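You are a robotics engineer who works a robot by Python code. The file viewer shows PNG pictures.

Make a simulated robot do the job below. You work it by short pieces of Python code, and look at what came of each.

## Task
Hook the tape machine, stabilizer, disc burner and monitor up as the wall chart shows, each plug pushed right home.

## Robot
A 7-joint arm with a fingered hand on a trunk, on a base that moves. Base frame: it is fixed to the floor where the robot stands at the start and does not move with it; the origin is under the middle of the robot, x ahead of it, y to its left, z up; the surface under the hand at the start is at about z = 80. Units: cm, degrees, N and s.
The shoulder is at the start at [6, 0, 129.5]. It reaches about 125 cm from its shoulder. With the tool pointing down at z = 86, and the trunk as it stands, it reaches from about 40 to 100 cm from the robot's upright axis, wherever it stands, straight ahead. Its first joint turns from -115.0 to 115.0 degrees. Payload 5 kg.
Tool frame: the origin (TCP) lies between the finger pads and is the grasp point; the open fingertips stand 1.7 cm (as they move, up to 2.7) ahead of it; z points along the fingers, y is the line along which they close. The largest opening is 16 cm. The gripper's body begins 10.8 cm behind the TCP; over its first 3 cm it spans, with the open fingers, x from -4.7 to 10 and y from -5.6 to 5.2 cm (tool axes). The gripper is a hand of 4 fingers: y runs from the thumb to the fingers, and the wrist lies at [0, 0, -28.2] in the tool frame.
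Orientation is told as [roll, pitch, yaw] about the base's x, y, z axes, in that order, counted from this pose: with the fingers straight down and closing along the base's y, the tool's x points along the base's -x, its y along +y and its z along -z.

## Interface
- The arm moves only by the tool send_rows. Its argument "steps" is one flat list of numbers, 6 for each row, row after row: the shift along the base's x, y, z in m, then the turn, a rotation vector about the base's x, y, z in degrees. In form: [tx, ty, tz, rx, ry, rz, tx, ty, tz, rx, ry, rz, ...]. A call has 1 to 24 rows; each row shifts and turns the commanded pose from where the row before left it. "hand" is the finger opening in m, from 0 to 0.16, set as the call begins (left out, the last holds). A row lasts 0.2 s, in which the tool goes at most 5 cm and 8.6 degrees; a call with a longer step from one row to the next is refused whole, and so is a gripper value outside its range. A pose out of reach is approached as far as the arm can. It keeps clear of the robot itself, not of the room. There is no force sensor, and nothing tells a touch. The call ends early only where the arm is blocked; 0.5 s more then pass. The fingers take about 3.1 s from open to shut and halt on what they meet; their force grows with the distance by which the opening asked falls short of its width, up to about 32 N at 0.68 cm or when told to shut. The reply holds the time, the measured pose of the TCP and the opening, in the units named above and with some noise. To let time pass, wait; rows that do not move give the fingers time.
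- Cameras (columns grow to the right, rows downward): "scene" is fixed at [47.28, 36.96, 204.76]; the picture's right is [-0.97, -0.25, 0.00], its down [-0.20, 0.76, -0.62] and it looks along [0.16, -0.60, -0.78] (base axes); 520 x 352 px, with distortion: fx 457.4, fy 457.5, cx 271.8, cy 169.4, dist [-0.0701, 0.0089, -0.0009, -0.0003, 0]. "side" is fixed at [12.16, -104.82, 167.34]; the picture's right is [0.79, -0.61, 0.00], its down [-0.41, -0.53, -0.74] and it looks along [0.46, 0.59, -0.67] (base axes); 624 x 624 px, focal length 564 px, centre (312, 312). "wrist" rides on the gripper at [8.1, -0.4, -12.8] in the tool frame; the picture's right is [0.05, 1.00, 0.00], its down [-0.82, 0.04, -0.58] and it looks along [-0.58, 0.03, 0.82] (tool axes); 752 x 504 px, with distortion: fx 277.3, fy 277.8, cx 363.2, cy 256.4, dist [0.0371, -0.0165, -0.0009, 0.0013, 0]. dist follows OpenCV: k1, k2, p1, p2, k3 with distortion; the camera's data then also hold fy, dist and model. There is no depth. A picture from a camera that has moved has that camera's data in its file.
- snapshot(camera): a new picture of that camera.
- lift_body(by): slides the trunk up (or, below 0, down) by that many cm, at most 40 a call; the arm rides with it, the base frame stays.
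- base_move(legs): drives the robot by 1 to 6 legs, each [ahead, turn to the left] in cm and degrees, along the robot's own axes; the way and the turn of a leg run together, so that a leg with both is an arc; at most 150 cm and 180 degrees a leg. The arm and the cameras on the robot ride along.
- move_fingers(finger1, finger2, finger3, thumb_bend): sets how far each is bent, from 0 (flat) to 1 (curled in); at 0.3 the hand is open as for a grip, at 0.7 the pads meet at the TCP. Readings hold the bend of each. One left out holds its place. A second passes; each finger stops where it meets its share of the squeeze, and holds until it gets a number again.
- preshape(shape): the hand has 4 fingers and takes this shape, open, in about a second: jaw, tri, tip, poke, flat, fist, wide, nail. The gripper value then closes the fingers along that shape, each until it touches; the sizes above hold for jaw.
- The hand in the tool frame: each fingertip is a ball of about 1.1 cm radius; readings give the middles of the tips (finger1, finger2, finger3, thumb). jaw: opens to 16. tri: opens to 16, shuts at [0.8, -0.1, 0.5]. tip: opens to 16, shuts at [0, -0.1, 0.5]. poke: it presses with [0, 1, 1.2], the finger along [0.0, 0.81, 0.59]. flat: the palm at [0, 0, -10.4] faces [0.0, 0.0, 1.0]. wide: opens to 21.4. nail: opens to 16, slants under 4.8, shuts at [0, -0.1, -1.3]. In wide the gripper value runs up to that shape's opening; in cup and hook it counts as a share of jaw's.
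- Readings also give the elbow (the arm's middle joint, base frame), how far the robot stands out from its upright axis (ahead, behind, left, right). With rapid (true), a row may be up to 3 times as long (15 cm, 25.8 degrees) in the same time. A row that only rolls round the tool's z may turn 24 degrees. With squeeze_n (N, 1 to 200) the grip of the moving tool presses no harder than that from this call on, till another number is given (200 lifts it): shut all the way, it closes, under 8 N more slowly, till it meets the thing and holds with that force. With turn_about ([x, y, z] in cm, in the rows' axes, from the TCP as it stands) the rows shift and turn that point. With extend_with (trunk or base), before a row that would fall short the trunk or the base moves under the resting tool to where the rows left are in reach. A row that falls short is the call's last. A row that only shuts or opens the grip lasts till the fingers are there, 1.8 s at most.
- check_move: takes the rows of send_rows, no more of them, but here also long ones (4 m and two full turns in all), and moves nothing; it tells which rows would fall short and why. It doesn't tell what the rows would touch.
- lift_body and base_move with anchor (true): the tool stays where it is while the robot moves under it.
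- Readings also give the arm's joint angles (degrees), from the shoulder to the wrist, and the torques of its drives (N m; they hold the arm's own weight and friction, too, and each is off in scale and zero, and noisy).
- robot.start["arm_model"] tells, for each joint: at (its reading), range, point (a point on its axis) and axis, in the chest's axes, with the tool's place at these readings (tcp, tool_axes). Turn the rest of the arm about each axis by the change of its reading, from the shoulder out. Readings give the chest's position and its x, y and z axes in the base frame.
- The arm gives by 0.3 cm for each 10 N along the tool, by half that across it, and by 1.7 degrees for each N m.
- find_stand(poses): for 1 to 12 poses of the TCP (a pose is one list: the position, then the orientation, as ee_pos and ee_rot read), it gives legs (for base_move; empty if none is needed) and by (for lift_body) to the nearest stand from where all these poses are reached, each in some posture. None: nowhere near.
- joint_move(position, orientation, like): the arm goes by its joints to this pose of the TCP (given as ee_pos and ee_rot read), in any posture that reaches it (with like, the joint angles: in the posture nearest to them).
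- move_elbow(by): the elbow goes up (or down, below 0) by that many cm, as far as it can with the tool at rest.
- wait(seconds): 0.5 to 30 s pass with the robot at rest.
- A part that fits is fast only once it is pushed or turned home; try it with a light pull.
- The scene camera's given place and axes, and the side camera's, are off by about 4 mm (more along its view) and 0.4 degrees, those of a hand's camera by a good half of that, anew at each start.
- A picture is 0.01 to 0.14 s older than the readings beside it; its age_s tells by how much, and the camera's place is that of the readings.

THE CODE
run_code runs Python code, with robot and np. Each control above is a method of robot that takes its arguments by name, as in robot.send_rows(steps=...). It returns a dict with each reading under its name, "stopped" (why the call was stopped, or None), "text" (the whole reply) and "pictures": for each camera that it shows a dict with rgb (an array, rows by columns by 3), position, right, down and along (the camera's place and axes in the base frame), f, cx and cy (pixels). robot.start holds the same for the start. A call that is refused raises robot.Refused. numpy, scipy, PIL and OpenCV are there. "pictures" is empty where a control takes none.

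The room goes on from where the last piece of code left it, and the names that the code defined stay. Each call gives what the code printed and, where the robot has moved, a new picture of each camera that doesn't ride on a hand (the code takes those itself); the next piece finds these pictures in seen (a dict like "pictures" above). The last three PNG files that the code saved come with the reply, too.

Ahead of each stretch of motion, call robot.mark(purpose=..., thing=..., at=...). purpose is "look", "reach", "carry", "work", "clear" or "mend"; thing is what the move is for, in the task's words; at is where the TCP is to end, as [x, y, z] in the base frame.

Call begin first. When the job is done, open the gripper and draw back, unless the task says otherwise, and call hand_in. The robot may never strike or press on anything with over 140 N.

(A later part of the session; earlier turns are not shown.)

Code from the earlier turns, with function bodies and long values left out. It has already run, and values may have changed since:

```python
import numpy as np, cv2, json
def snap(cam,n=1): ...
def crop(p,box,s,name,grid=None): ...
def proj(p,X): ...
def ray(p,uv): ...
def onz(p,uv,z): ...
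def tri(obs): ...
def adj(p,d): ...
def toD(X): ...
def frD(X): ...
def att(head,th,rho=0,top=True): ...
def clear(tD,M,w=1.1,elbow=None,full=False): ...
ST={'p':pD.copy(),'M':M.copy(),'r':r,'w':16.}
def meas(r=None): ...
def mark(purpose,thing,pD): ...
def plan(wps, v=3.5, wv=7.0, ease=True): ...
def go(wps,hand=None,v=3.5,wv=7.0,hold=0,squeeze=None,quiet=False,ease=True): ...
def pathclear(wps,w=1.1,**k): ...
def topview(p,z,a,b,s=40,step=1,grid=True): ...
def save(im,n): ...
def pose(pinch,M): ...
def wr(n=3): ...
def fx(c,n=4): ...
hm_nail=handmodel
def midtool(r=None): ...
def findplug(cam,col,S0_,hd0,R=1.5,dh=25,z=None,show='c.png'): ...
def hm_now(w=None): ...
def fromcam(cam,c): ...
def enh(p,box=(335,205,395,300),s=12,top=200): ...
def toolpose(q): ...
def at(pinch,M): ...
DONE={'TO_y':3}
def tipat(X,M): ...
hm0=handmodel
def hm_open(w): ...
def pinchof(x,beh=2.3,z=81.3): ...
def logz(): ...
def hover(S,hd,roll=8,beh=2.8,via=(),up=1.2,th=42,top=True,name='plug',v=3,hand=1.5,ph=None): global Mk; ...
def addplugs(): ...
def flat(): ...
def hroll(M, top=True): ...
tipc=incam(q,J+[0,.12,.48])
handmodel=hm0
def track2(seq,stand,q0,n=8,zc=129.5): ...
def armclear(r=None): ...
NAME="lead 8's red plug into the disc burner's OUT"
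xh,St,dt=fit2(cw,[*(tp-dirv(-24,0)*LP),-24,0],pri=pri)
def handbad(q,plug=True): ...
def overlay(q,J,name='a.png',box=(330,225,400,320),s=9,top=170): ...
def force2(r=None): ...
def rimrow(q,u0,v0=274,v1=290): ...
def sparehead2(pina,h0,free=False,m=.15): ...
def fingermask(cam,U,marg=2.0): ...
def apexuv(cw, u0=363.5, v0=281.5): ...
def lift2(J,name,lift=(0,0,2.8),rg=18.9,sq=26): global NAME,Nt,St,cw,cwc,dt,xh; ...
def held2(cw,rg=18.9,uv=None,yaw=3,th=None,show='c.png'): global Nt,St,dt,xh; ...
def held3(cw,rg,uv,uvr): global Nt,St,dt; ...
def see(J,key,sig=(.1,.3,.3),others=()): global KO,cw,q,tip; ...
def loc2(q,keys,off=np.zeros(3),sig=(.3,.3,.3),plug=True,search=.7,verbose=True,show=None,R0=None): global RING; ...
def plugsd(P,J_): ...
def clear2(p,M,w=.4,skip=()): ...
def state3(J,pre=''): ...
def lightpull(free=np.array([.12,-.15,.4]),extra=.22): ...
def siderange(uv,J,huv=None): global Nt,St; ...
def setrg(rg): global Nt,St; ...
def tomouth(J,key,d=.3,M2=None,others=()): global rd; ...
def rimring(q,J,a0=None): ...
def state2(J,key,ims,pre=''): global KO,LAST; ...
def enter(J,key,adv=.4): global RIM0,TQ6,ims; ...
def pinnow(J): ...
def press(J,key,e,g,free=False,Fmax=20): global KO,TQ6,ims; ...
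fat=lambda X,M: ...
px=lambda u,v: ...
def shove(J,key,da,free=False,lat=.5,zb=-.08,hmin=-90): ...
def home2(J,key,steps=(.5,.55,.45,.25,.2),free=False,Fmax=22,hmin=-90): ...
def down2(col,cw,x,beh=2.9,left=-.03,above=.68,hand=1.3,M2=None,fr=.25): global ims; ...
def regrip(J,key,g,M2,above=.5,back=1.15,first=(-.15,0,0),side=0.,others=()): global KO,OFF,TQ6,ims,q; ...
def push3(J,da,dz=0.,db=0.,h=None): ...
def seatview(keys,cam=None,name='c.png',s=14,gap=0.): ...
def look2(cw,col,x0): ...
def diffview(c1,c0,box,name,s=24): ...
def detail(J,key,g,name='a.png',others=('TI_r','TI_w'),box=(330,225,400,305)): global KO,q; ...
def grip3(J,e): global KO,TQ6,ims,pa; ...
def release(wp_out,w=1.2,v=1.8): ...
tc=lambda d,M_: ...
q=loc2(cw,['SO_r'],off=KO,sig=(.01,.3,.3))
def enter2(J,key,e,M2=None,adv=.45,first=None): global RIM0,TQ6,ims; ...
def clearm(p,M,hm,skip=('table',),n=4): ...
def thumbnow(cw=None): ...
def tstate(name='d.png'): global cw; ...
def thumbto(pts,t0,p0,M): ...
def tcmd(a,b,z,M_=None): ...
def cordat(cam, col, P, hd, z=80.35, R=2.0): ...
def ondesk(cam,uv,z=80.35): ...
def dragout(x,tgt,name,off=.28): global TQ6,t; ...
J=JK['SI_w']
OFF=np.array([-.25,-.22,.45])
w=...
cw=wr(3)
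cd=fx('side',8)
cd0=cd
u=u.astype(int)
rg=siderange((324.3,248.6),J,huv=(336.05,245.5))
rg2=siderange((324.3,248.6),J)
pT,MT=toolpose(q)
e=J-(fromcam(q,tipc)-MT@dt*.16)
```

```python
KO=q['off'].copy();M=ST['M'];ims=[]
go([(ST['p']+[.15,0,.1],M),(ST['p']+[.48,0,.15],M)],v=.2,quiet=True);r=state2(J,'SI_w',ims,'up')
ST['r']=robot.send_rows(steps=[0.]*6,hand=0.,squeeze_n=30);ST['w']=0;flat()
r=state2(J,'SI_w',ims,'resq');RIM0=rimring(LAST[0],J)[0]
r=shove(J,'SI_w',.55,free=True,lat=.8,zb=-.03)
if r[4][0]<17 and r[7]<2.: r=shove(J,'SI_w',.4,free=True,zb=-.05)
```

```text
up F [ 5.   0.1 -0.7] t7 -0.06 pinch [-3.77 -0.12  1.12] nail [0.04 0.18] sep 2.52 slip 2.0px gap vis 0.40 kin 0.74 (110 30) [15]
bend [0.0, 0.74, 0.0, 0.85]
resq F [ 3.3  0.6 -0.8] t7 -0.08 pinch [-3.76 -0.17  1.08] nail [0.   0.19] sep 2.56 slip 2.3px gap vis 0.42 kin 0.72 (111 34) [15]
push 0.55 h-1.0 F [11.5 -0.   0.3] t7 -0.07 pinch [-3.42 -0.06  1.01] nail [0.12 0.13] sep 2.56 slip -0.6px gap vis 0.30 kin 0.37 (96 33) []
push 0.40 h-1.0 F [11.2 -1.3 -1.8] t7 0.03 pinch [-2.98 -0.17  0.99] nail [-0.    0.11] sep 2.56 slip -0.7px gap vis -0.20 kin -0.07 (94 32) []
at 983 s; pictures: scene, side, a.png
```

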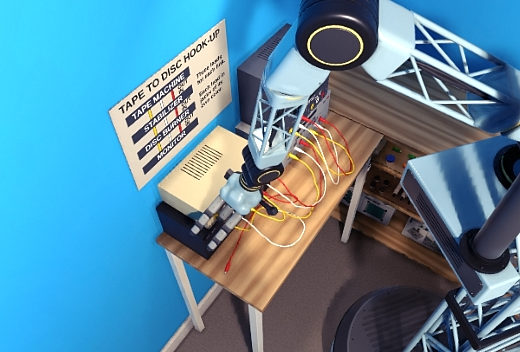

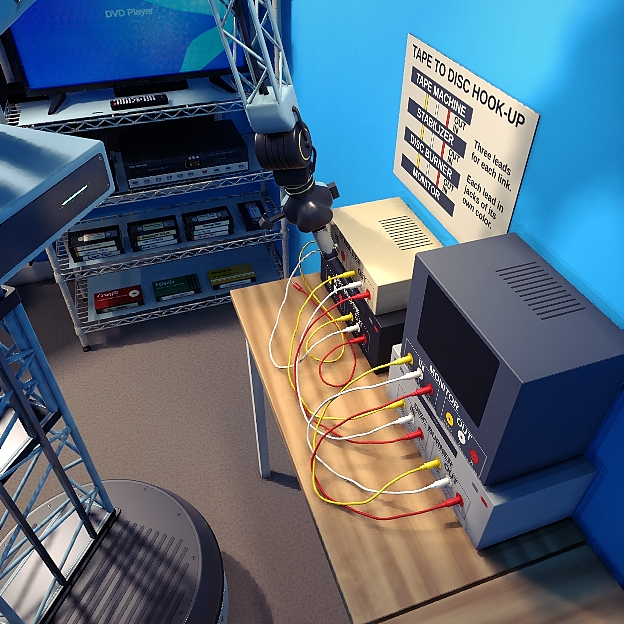

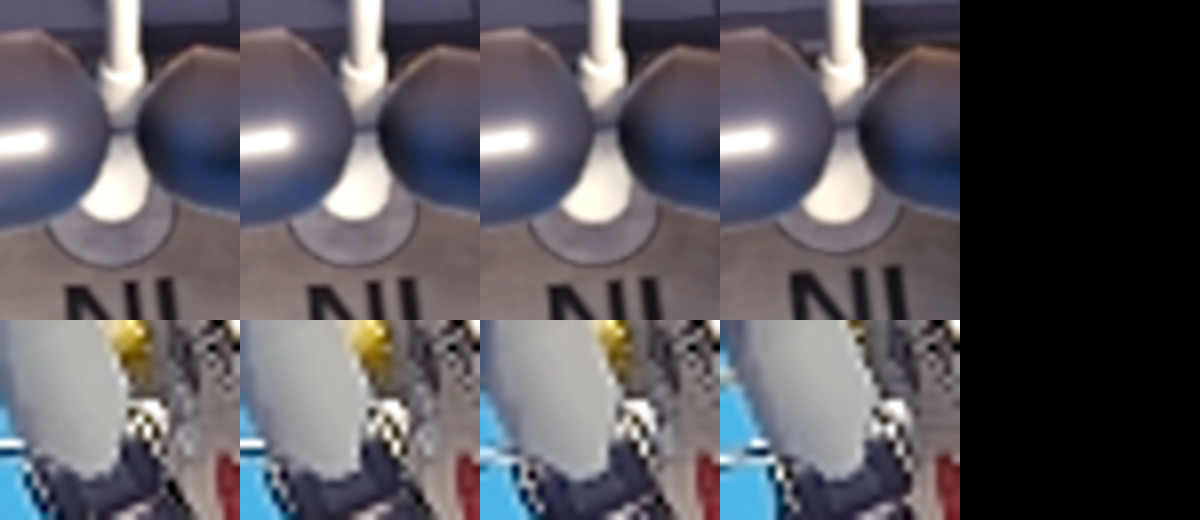

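```python
import inspect
print(DONE, NAME, KO, OFF)
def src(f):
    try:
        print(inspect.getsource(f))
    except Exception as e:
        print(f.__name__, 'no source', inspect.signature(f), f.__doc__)
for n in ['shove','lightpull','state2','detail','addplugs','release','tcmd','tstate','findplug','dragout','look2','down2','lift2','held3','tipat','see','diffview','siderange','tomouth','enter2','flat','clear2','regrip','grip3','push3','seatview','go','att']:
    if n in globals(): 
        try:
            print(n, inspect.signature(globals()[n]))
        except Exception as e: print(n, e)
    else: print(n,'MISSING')
```

```text
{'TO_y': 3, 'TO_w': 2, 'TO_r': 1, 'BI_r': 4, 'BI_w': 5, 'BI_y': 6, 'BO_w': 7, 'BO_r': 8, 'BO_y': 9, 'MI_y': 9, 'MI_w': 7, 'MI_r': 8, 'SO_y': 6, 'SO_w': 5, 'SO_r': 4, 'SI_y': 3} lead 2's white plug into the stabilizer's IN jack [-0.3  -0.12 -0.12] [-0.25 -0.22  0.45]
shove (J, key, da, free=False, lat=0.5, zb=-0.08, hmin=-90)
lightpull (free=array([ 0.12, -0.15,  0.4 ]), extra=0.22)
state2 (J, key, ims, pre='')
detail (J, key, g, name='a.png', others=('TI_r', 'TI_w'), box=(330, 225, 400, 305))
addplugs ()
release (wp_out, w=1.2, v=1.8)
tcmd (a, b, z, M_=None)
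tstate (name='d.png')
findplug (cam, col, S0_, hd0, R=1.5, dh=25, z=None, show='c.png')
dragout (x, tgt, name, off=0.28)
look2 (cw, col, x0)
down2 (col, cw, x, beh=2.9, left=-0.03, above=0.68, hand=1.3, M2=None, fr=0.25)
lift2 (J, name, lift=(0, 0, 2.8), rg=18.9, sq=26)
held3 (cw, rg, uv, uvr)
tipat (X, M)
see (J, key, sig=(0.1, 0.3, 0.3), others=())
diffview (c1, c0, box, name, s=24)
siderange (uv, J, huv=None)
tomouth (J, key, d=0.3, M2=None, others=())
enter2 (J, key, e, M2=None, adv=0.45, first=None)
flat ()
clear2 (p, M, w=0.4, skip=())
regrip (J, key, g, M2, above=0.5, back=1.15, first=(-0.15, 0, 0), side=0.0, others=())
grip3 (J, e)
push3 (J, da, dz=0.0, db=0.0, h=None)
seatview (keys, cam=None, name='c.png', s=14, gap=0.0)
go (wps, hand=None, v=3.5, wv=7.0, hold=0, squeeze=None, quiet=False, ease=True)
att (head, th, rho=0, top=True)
at 983 s; pictures: none, as the robot has not moved
```

```python
print(J, pose() if 'pose' in globals() else None)
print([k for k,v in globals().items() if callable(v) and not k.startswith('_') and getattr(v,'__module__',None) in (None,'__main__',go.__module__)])
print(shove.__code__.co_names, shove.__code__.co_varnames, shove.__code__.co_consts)
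```

```text
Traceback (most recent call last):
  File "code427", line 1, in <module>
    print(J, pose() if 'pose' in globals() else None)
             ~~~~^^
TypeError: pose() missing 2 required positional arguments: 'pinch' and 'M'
at 983 s; pictures: none, as the robot has not moved
```

```python
robot.mark(purpose="work", thing=NAME, at=list(map(float,frD(ST['p']+np.array([.3,0,0])))))
shove(J,'SI_w',.3,free=True)
```

```text
push 0.30 h-1.0 F [20.4 -1.4 -3.5] t7 -0.02 pinch [-2.99 -0.32  1.1 ] nail [-0.16  0.16] sep 2.60 slip -0.5px gap vis -0.18 kin -0.05 (81 30) []
at 983 s; pictures: scene, side, a.png
```

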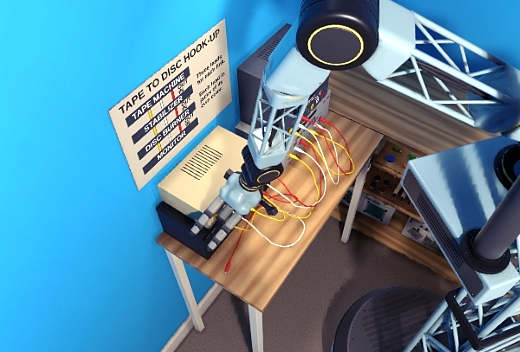

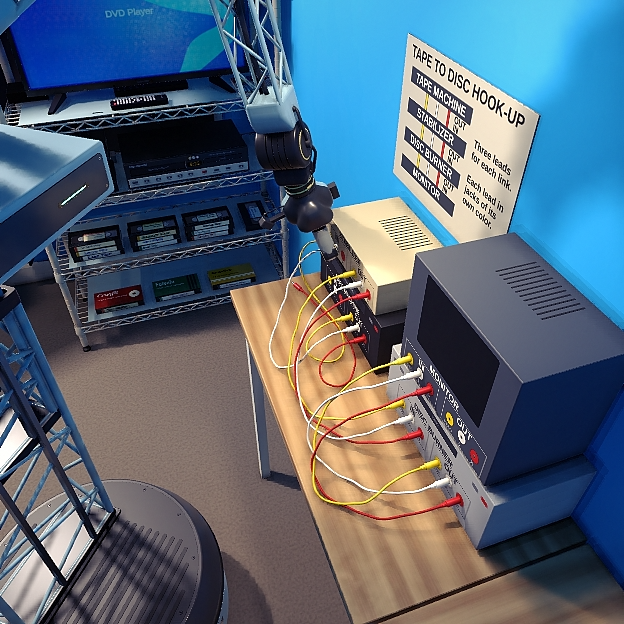

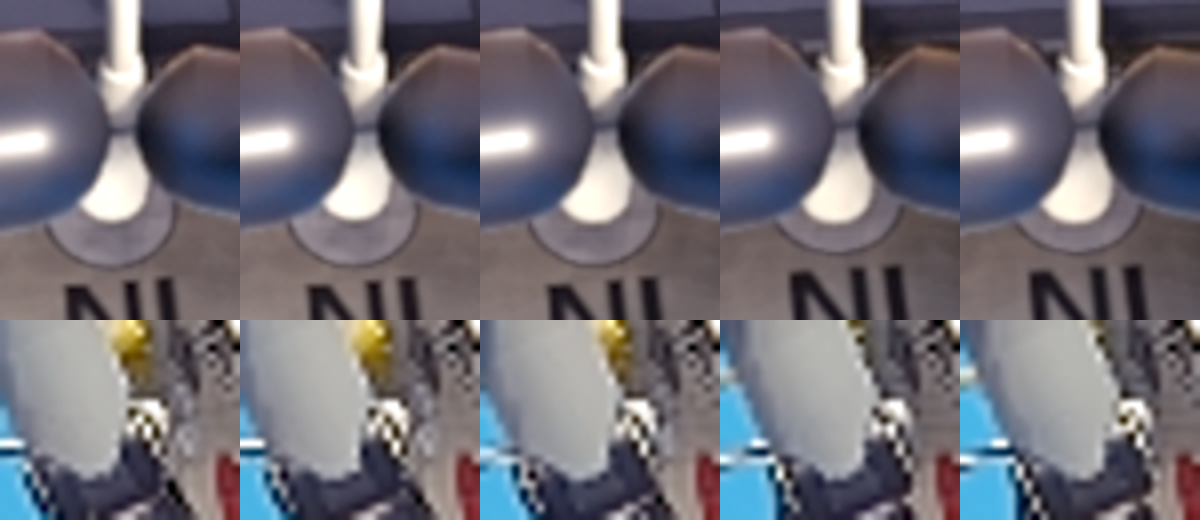

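```python
lightpull(np.array([.2,-.12,.55]),.5)
state2(J,'SI_w',ims,'pull')
detail(J,'SI_w',0.)
```

```text
pull F [-8.6  1.7 -2.8] t7 -0.01 pinch [-3.38 -0.19  0.87] nail [ 0.01 -0.04] sep 2.50 slip -2.7px gap vis -0.03 kin 0.33 (107 35) []
rings [('TI_r', 72, 1.08, 155), ('TI_w', 53, 1.088, 254)] off [-0.28 -0.12 -0.04] rms 0.35
pinch [-3.35 -0.18  0.96] [-1.46 19.79  6.25]
at 985 s; pictures: scene, side, a.png, b.png
```

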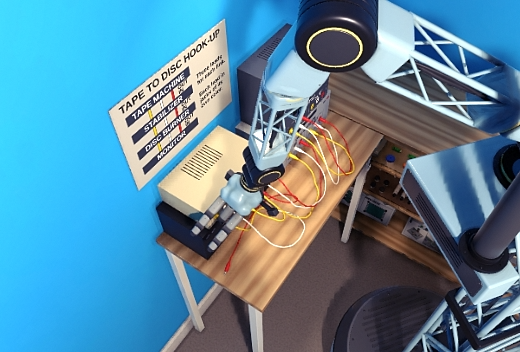

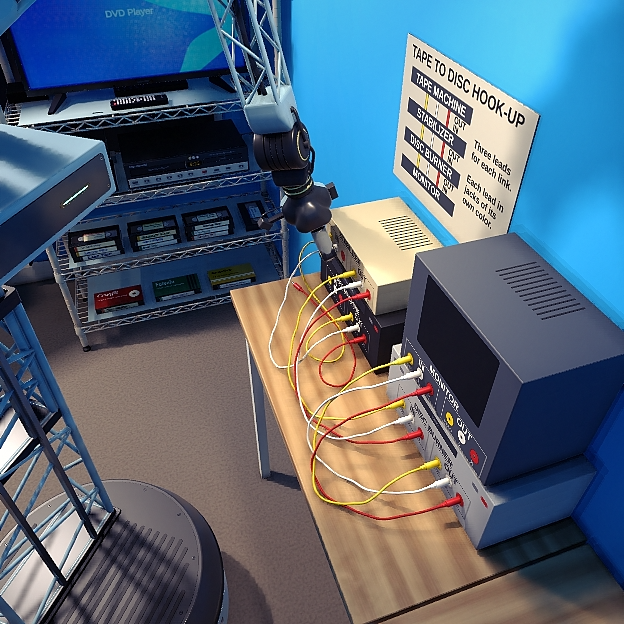

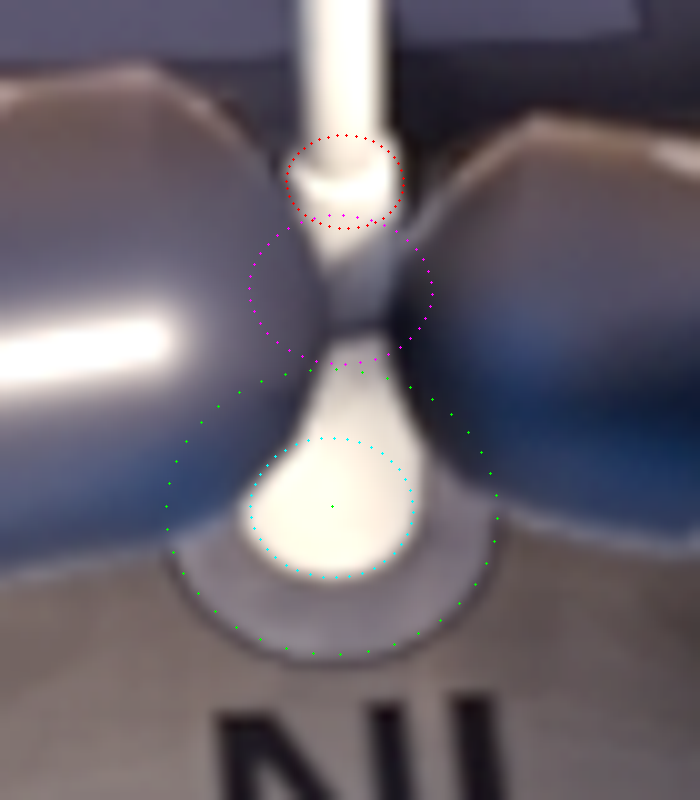

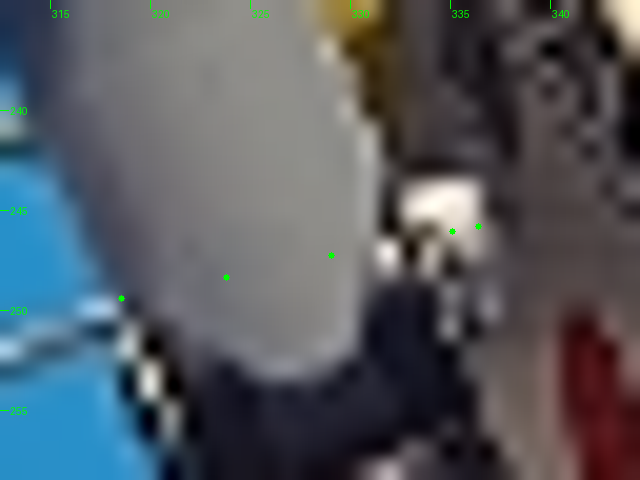

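```python
DONE['SI_w']=2;addplugs()
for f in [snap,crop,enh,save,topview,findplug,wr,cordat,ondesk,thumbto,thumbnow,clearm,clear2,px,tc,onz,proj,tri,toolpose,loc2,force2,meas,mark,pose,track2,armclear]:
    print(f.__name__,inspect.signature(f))
cs=snap('scene'); cd=snap('side')
print(type(cs), cs.keys() if hasattr(cs,'keys') else None)
from PIL import Image
import cv2
a=cv2.resize(cs['rgb'][170:310,190:330],None,fx=7,fy=7,interpolation=cv2.INTER_CUBIC)
Image.fromarray(a).save('a.png')
b=cv2.resize(cd['rgb'][230:400,240:410],None,fx=6,fy=6,interpolation=cv2.INTER_CUBIC)
Image.fromarray(b).save('b.png')
cw=wr(3)
Image.fromarray(cv2.resize(cw['rgb'].astype(np.uint8),None,fx=1.6,fy=1.6,interpolation=cv2.INTER_CUBIC)).save('c.png')
print(ST['p'],ST['w'],hroll(ST['M'],False) if True else '')
```

```text
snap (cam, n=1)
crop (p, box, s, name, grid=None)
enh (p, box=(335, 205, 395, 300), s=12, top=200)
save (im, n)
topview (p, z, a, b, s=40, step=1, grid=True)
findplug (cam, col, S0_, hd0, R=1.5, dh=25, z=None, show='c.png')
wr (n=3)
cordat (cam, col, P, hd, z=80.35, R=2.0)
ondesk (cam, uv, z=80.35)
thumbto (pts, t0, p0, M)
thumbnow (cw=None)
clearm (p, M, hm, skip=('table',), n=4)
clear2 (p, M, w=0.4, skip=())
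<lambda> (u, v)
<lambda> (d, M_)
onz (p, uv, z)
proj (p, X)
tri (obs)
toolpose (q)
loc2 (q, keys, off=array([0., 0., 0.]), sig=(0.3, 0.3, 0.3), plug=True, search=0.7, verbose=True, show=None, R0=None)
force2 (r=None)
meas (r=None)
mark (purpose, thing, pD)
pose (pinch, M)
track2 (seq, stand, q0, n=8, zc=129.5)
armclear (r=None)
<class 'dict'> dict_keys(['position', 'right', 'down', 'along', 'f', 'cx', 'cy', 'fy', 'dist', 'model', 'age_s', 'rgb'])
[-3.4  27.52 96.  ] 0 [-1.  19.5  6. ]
at 985 s; pictures: a.png, b.png, c.png
```

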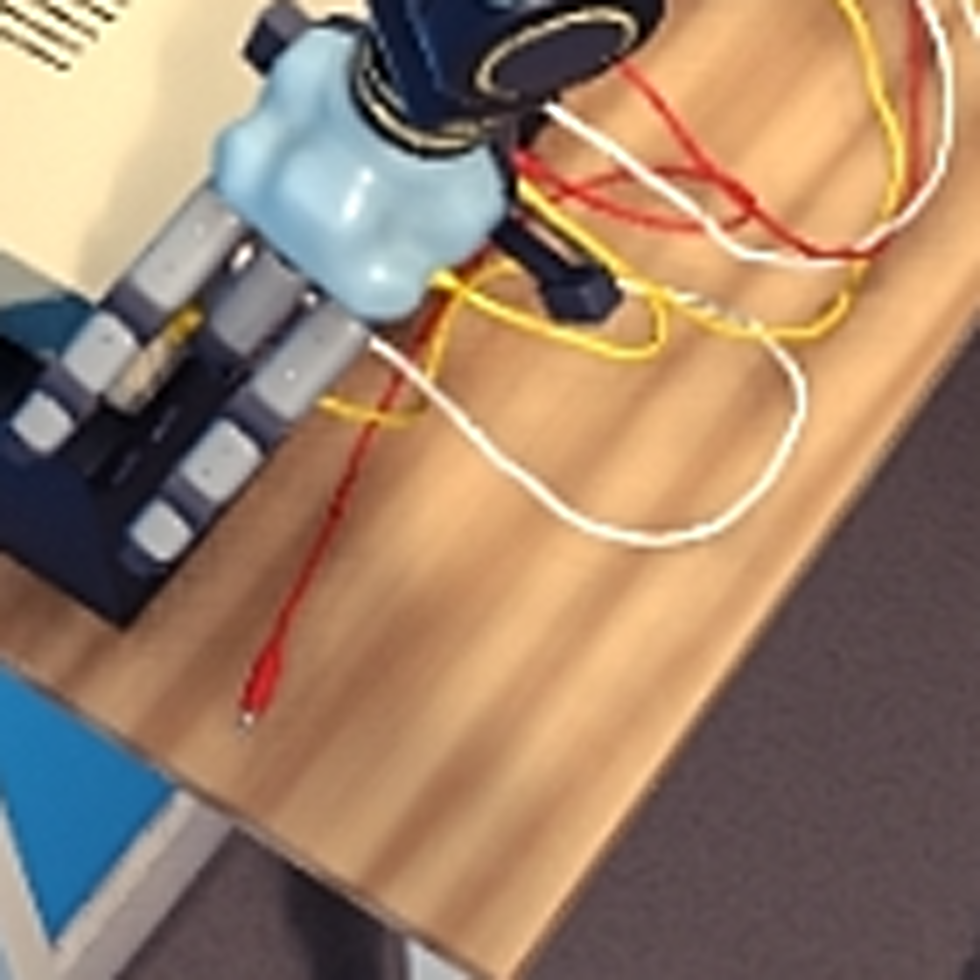

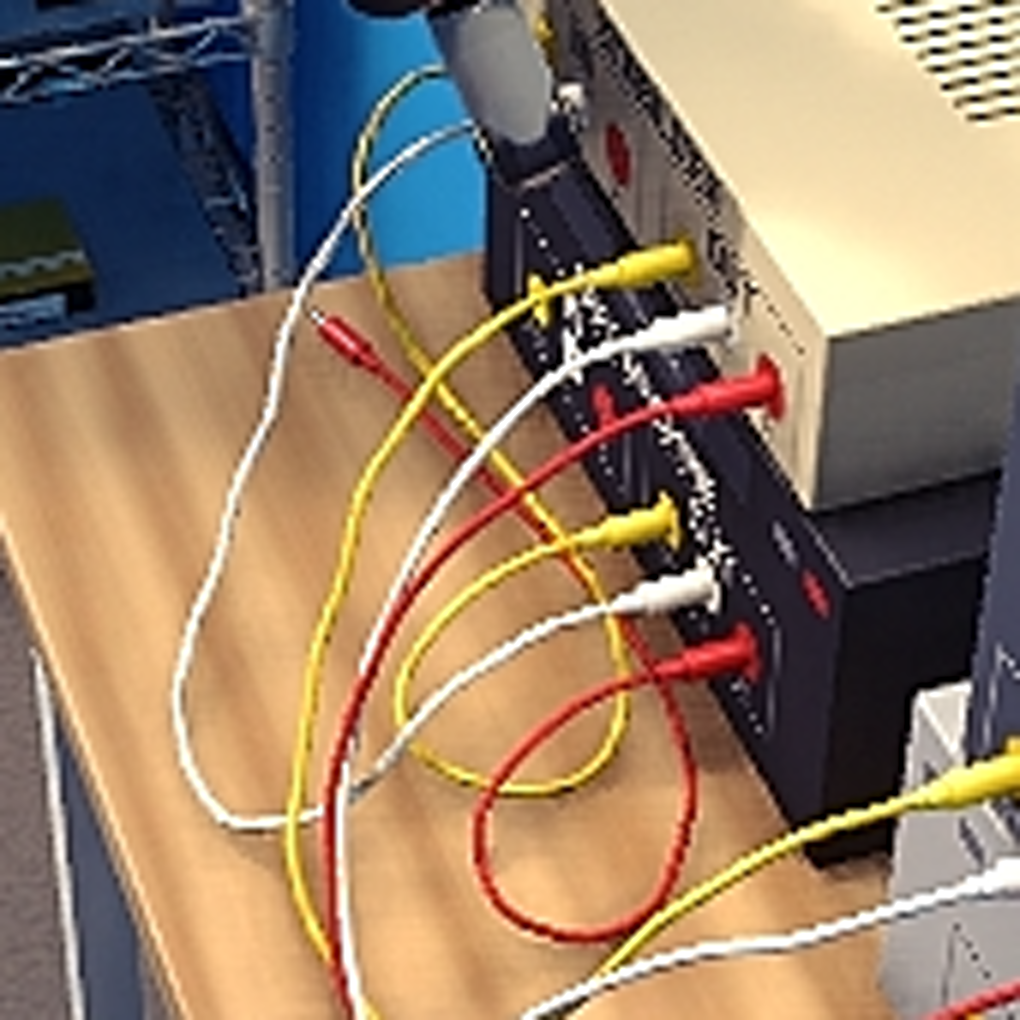

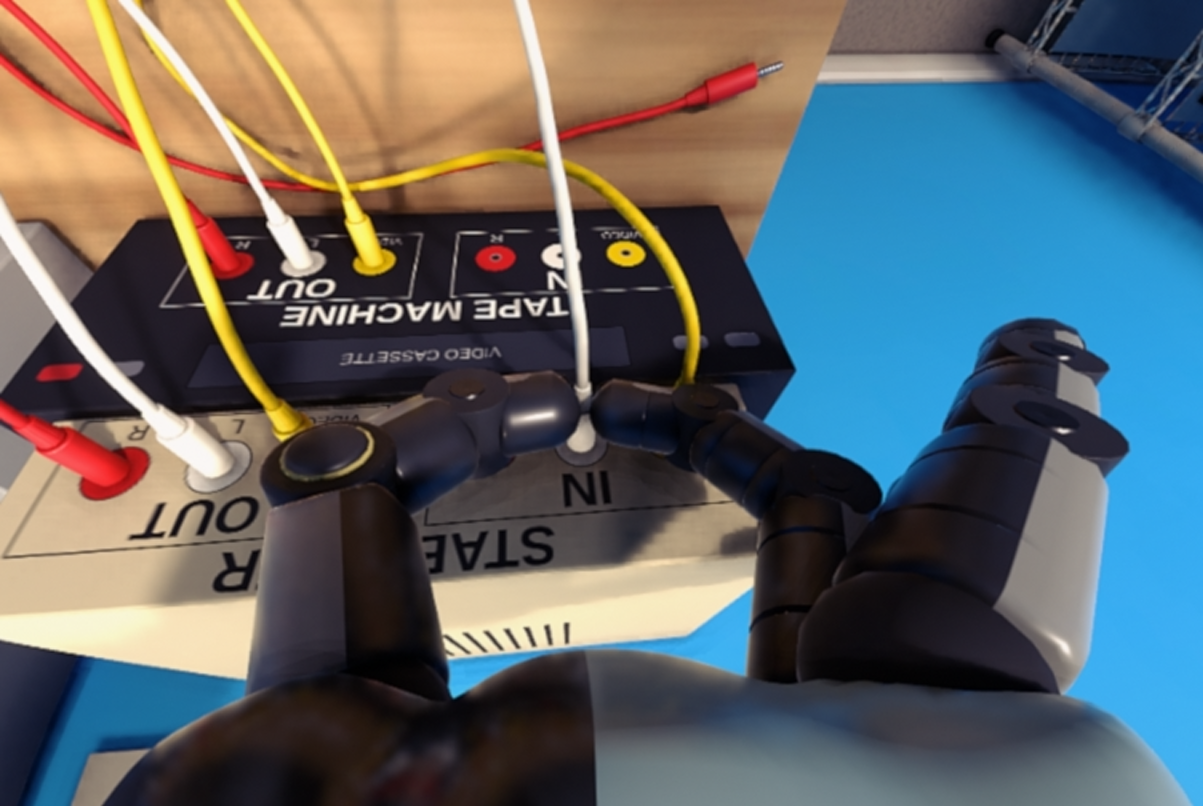

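```python
x1=findplug(cw,'r',np.array([-6.9,37.3]),107)
print(x1)
# white cord by epipolar matching scene/side
sc=np.array([(375,343),(440,415),(500,465),(560,510),(620,538),(680,538),(740,512),(785,460),(803,400),(770,335),(690,300),(625,285)])/7+[190,170]-.5+.5/7
sd=np.array([(470,125),(420,145),(365,195),(305,290),(275,385),(250,460),(220,555),(185,650),(177,710),(195,780),(235,822),(310,815),(380,765),(450,690),(540,635),(610,608)])/6+[240,230]-.5+.5/6
t=np.linspace(0,len(sd)-1,600); sdi=np.c_[np.interp(t,np.arange(len(sd)),sd[:,0]),np.interp(t,np.arange(len(sd)),sd[:,1])]
cs_=adj(cs,'scene') if 'name' in inspect.signature(adj).parameters else cs
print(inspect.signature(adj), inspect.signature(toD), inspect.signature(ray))
for u in sc:
    best=[]
    for z in np.arange(80.3,98,.1):
        X=onz(cs,u,z); v=proj(cd,X); d=np.linalg.norm(sdi-np.ravel(v),axis=1).min(); best.append((d,z,X))
    best.sort(key=lambda s:s[0]); print(np.round(toD(best[0][2]),1),round(best[0][0],2))
```

```text
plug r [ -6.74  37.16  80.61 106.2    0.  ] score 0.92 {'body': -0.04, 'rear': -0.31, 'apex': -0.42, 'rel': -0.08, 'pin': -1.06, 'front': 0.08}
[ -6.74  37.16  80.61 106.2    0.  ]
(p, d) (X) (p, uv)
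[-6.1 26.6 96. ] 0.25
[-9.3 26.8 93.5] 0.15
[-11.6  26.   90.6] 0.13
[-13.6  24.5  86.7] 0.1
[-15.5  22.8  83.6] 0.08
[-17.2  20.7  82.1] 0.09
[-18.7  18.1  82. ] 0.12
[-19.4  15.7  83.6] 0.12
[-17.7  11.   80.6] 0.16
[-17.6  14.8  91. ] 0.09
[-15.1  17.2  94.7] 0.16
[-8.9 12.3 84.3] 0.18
at 985 s; pictures: c.png
```

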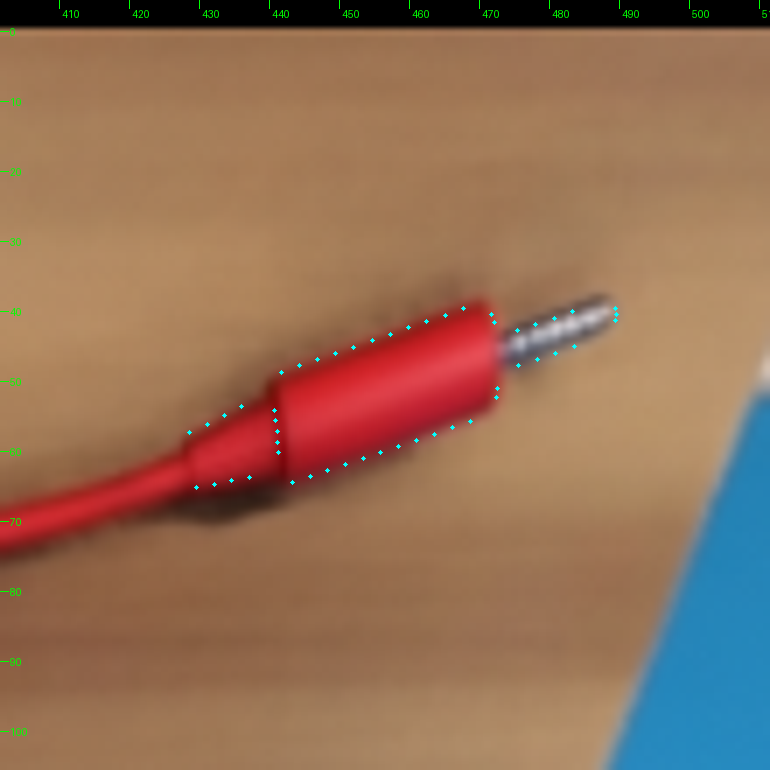

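```python
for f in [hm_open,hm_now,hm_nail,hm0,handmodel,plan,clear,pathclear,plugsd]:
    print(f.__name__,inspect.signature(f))
TH=np.array([0,-6.3,.45]);Md=att(22,22,3,False)
# yellow cord from wrist + side
wy=np.array([(686,380),(692,320),(672,255),(630,203),(575,168),(520,155),(470,160),(420,173),(350,187)])/1.6-.5+.5/1.6
sy=np.array([(440,70),(405,78),(372,120),(358,180),(366,245),(390,310),(430,375),(480,440),(530,505),(590,580)])/6+[240,230]-.5+.5/6
t=np.linspace(0,len(sy)-1,600); syi=np.c_[np.interp(t,np.arange(len(sy)),sy[:,0]),np.interp(t,np.arange(len(sy)),sy[:,1])]
YC=[]
for u in wy:
    best=[]
    for z in np.arange(80.3,98,.1):
        X=onz(cw,u,z); v=proj(cd,X); d=np.linalg.norm(syi-np.ravel(v),axis=1).min(); best.append((d,z,X))
    best.sort(key=lambda s:s[0]); print(np.round(toD(best[0][2]),1),round(best[0][0],2)); YC.append(toD(best[0][2]))
print(tcmd(-11,35.5,96,Md),tcmd(-5.8,33.7,82.4,Md))
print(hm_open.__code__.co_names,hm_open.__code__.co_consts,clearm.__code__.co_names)
```

```text
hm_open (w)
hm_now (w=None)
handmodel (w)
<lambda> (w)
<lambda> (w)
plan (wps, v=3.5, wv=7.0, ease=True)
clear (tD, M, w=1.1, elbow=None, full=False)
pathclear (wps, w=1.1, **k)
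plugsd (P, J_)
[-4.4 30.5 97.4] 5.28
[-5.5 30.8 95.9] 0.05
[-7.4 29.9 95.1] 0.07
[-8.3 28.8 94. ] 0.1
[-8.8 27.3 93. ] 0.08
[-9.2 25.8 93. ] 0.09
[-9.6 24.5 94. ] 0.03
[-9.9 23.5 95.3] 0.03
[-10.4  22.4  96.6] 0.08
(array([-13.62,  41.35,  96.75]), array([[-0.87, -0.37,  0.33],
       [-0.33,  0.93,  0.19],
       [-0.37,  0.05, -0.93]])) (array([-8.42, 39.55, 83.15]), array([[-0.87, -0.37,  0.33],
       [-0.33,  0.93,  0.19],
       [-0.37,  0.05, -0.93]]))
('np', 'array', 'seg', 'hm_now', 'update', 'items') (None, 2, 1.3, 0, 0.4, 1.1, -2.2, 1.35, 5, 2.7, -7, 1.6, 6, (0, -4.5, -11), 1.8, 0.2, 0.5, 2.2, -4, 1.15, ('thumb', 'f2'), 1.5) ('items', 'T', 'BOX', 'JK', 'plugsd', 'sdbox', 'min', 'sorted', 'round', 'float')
at 985 s; pictures: none, as the robot has not moved
```

```python
hm=hm_open(10.1)
for a,b,z in [(-11,35.5,96),(-8.5,34.8,91),(-6.3,34,87),(-5.8,33.6,82.4),(-5.67,33.46,81)]:
    p,M=tcmd(a,b,z,Md)
    print((a,b,z),clearm(p,M,hm))
    # yellow arch
    Y=np.array([(-4,30.8,96.6),(-5.5,30.8,95.9),(-7.4,29.9,95.1),(-8.3,28.8,93),(-8.3,27.3,90)])
    try:
        d=min((np.linalg.norm((p+v[:,:3]@M.T)[:,None]-Y[None],axis=2)-v[:,3:4]).min() for k,v in hm.items()); print('  yellow',round(d,2))
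    except Exception as e: print(e, {k:type(v) for k,v in hm.items()}); 
```

```text
(-11, 35.5, 96) [('thumb/SI_y', 6.99), ('thumb/SI_w', 8.82), ('thumb/stab', 9.47), ('thumb/tape', 9.7)]
  yellow 5.13
(-8.5, 34.8, 91) [('thumb/SI_y', 4.46), ('thumb/SI_w', 5.55), ('thumb/tape', 6.91), ('thumb/stab', 7.1)]
  yellow 1.56
(-6.3, 34, 87) [('thumb/SI_y', 3.17), ('thumb/SI_w', 3.92), ('thumb/tape', 4.71), ('thumb/stab', 5.65)]
  yellow -0.36
(-5.8, 33.6, 82.4) [('thumb/tape', 4.21), ('palm/SI_y', 4.52), ('thumb/SI_y', 5.64), ('thumb/stab', 6.43)]
  yellow 0.98
(-5.67, 33.46, 81) [('thumb/tape', 4.08), ('palm/SI_y', 4.68), ('palm/stab', 6.42), ('palm/tape', 6.46)]
  yellow 1.62
at 985 s; pictures: none, as the robot has not moved
```

```python
p0=ST['p'].copy();M0=ST['M'].copy()
w1=[(p0+np.array([-.7,0,2.6]),M0),(p0+np.array([-4,2.5,4.2]),att(5,20,2,False))]
release(w1,w=1.2)
name="lead 1's red plug, slid out from the tape machine's corner"
wps=[tcmd(-11,35.5,96,att(16,22,3,False)),tcmd(-7,35.3,87.5,Md),tcmd(-5.8,33.65,82.4,Md)]
mark('reach',name,wps[-1][0])
go(wps,hand=10.1,v=2.6,wv=5)
tstate()
x1=findplug(cw,'r',x1[:2],106)
```

```text
t 990.8 tcp [-8.27 39.26 83.63] err [ 0.16 -0.24  0.48] rot err [-0.07 -0.17 -0.43] w 9.81 stop None
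  q [-86.1, 73.3, -16.3, 104.6, -25.9, -21.0, -38.7] tq [-0.37, -46.38, -3.53, -2.83, 0.5, -0.8, 0.0] 
  tips [[2.97, 12.44, -1.51], [-0.09, 6.04, 0.6], [-2.94, 12.45, -1.51], [-0.01, -6.28, 0.36]] bend [0.01, 0.45, 0.01, 0.46]
thumb [-5.8  33.59 83.05] F [-2.6 -1.8  6.2] tip [-0.01, -6.28, 0.36] err [ 0.16 -0.24  0.48]
plug r [ -6.84  37.25  80.61 106.46   0.  ] score 0.84 {'body': -0.22, 'apex': -0.38, 'rel': -0.18, 'pin': -0.66, 'front': 0.27}
at 991 s; pictures: scene, side, d.png, c.png
```

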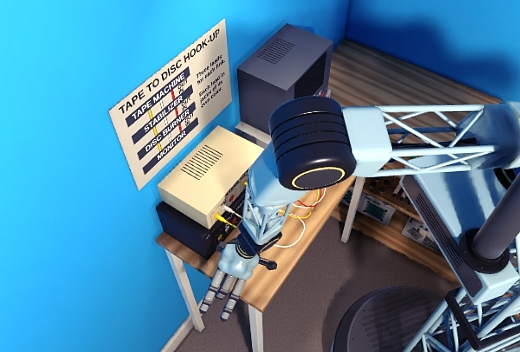

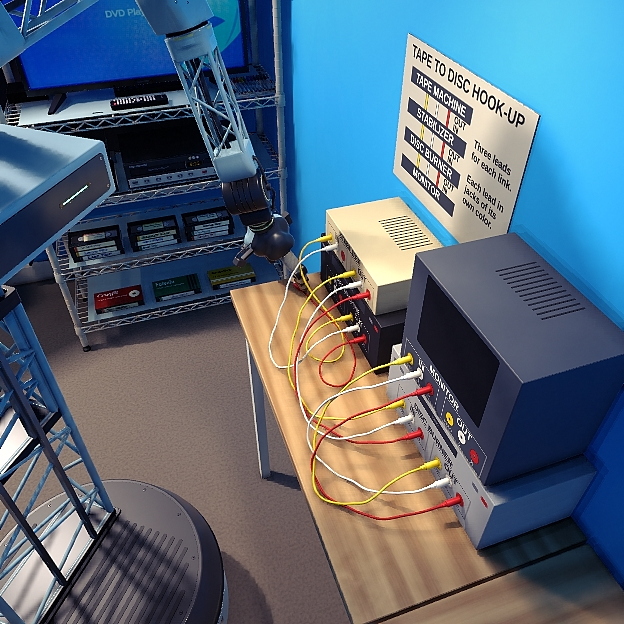

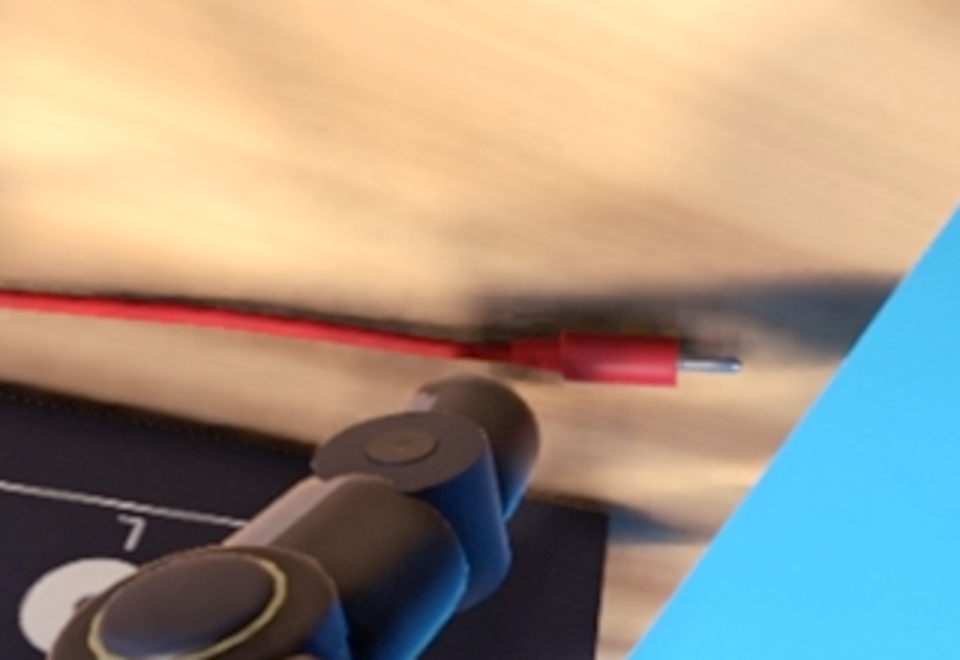

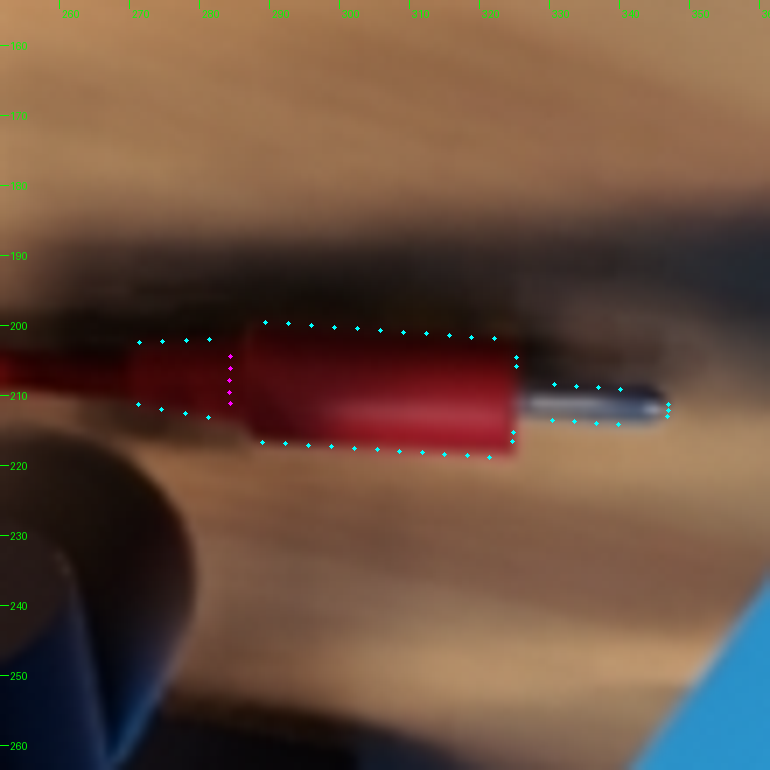

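```python
dragout(x1,(-15.5,33.3),name)
```

```text
[ 0.32  0.05 -1.43] [-10.02  -0.34   0.  ]
thumb [-5.46 33.66 81.7 ] F [ 1.   0.4 -3.8] tip [-0.01, -6.37, 0.34] err [ 0.25 -0.19  0.53]
thumb [-15.43  33.15  81.57] F [-2.3 -1.9  0.8] tip [0.07, -6.33, 0.44] err [ 0.1  -0.22  0.51]
at 996 s; pictures: scene, side, a.png, d.png
```

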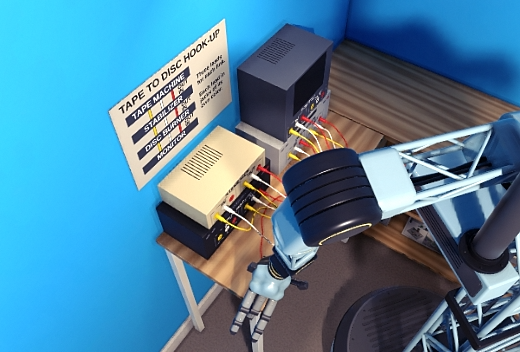

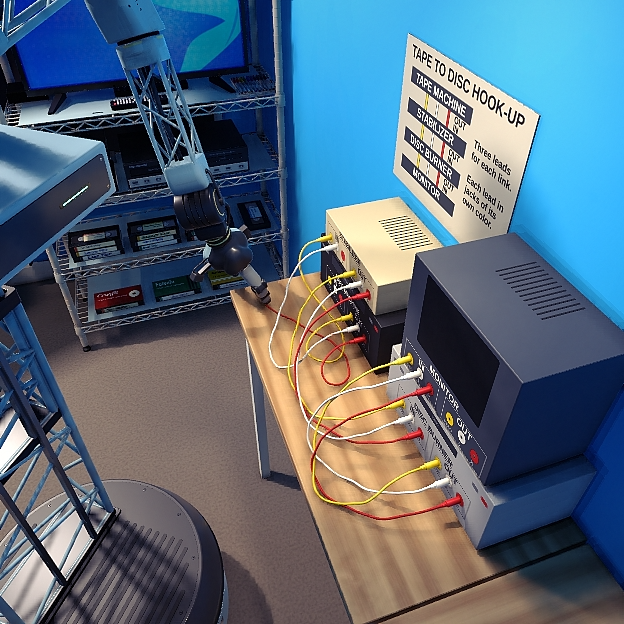

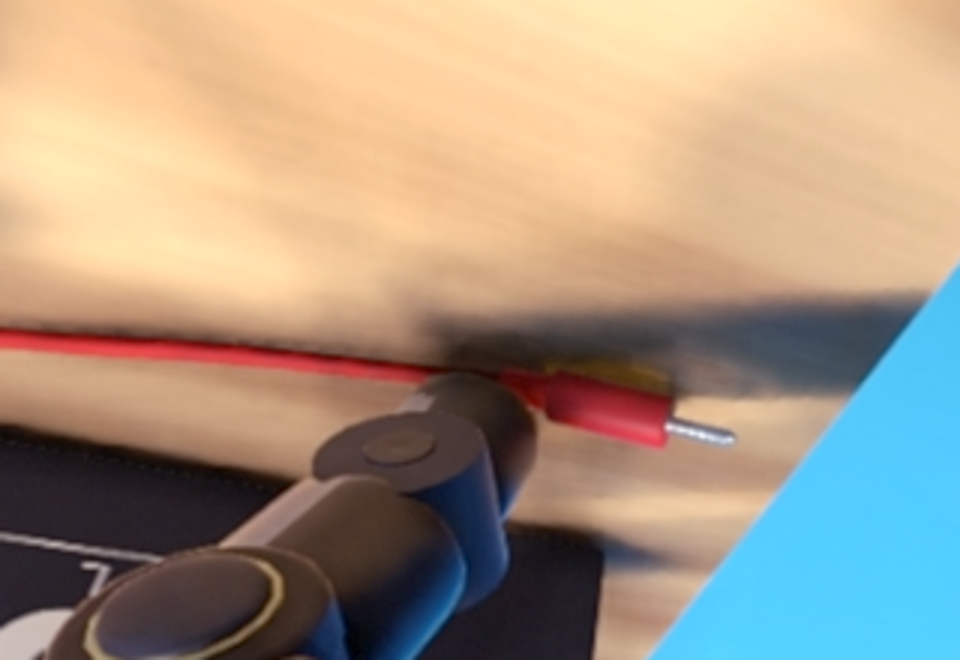

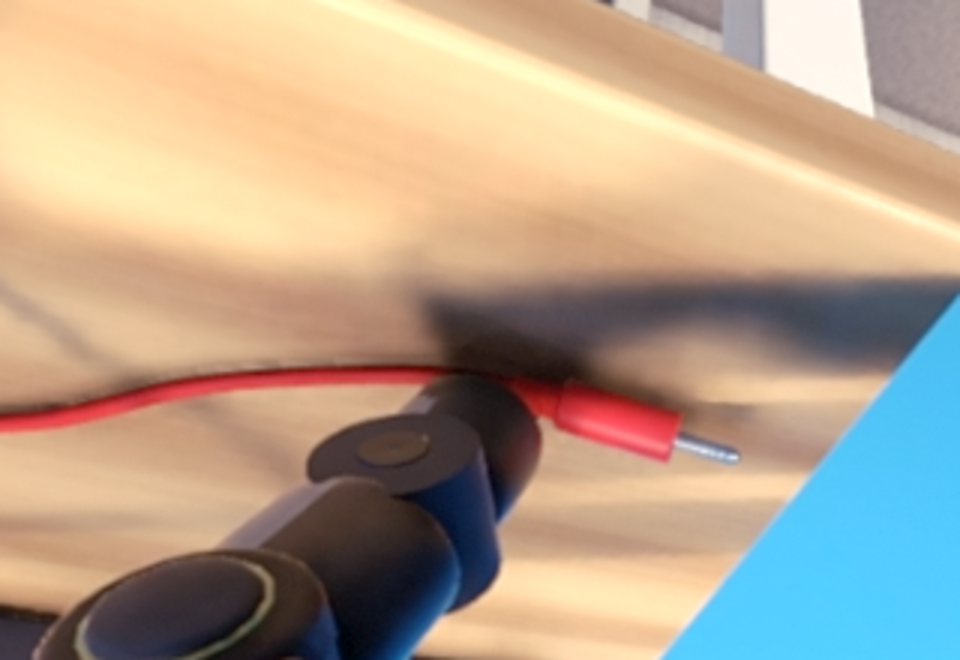

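```python
import dis
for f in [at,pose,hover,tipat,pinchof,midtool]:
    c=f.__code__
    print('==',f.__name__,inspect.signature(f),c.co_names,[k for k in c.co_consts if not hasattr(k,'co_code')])
x=findplug(cw,'r',np.array([-16,37.]),98,R=2)
OFF=np.array([.2,-.12,.5])
print(at(np.array([-15.5,34.3,84.2]),att(88,22,0,False)))
print(pose(np.array([-15.5,34.3,84.2]),att(88,22,0,False)))
print(ST['p'])
```

```text
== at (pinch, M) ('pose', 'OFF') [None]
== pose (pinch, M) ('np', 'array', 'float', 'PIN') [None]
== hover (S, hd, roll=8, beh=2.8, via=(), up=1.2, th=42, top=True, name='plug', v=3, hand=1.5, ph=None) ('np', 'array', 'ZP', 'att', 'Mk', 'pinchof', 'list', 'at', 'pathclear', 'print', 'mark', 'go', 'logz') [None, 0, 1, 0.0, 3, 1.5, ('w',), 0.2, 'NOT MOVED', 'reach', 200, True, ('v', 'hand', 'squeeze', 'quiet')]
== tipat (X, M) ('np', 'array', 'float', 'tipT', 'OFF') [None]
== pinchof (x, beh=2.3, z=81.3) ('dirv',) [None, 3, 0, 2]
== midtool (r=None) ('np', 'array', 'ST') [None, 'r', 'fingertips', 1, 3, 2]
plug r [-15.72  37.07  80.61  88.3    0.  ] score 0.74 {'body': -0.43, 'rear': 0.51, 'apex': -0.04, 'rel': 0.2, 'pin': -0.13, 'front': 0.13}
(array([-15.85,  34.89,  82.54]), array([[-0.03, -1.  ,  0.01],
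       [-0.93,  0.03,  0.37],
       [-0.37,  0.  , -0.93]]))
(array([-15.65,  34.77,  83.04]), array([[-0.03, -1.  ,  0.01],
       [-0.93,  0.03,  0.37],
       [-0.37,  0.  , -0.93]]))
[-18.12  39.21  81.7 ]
at 996 s; pictures: c.png
```

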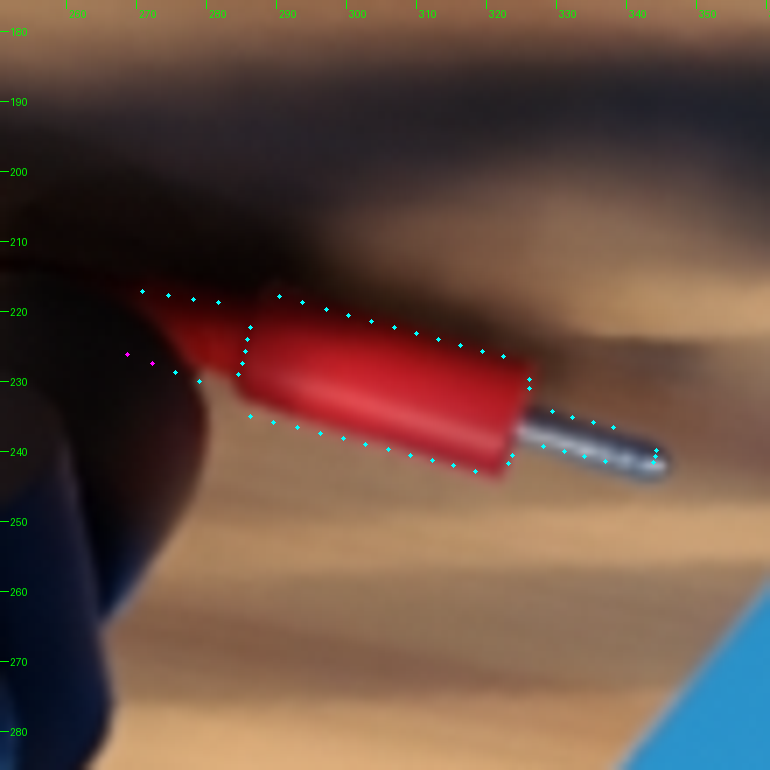

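```python
name="lead 1's red plug"
Mh=att(96,22,0,False)
ph=at(np.array([-15.5,34.3,84.2]),Mh)
mark('reach',name,ph[0])
go([(ST['p']+np.array([0,0,1.6]),ST['M'])],v=1.2,quiet=True,ease=False)
go([(np.array([-17.2,37.5,84.4]),att(50,22,1,False)),ph],hand=1.35,v=1.5,wv=6.5,squeeze=200)
cw=wr(5)
save(enh(cw,(240,100,480,300),4,200),'d.png')
x=look2(cw,'r',np.array([-16.2,37.,80.61,105,0]))
```

```text
t 999.6 tcp [-15.97  34.64  82.98] err [-0.05 -0.23  0.44] rot err [ 0.21 -0.07 -0.23] w 1.31 stop None
  q [-88.8, 79.0, -30.5, 107.0, -68.4, -50.5, -71.1] tq [-0.16, -44.18, -7.9, -0.21, 0.3, -0.74, 0.04] 
  tips [[2.97, 12.44, -1.51], [0.0, 1.75, -1.22], [-2.99, 12.38, -1.31], [0.02, -1.87, -1.39]] bend [0.01, 0.72, 0.02, 0.58]
plug r [-16.75  37.12  80.61 116.2    0.  ] score 0.74 {'body': -0.01, 'rear': 0.08, 'apex': -0.13, 'rel': -0.38, 'pin': -0.81, 'front': 0.13}
   [-16.75  37.12  80.61 116.18   0.  ] 866
   [-16.74  37.1   80.61 116.16   0.  ] 855
   [-16.54  36.67  80.61 116.51   0.  ] 426
   [-16.76  37.13  80.61 116.22   0.  ] 869
[-16.75  37.12  80.61 116.19   0.  ] {'body': -0.02, 'rear': 0.09, 'apex': -0.13, 'rel': -0.28, 'pin': -0.82, 'front': 0.13} rel [2.96 0.4  3.64]
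at 1000 s; pictures: scene, side, d.png, c.png
```

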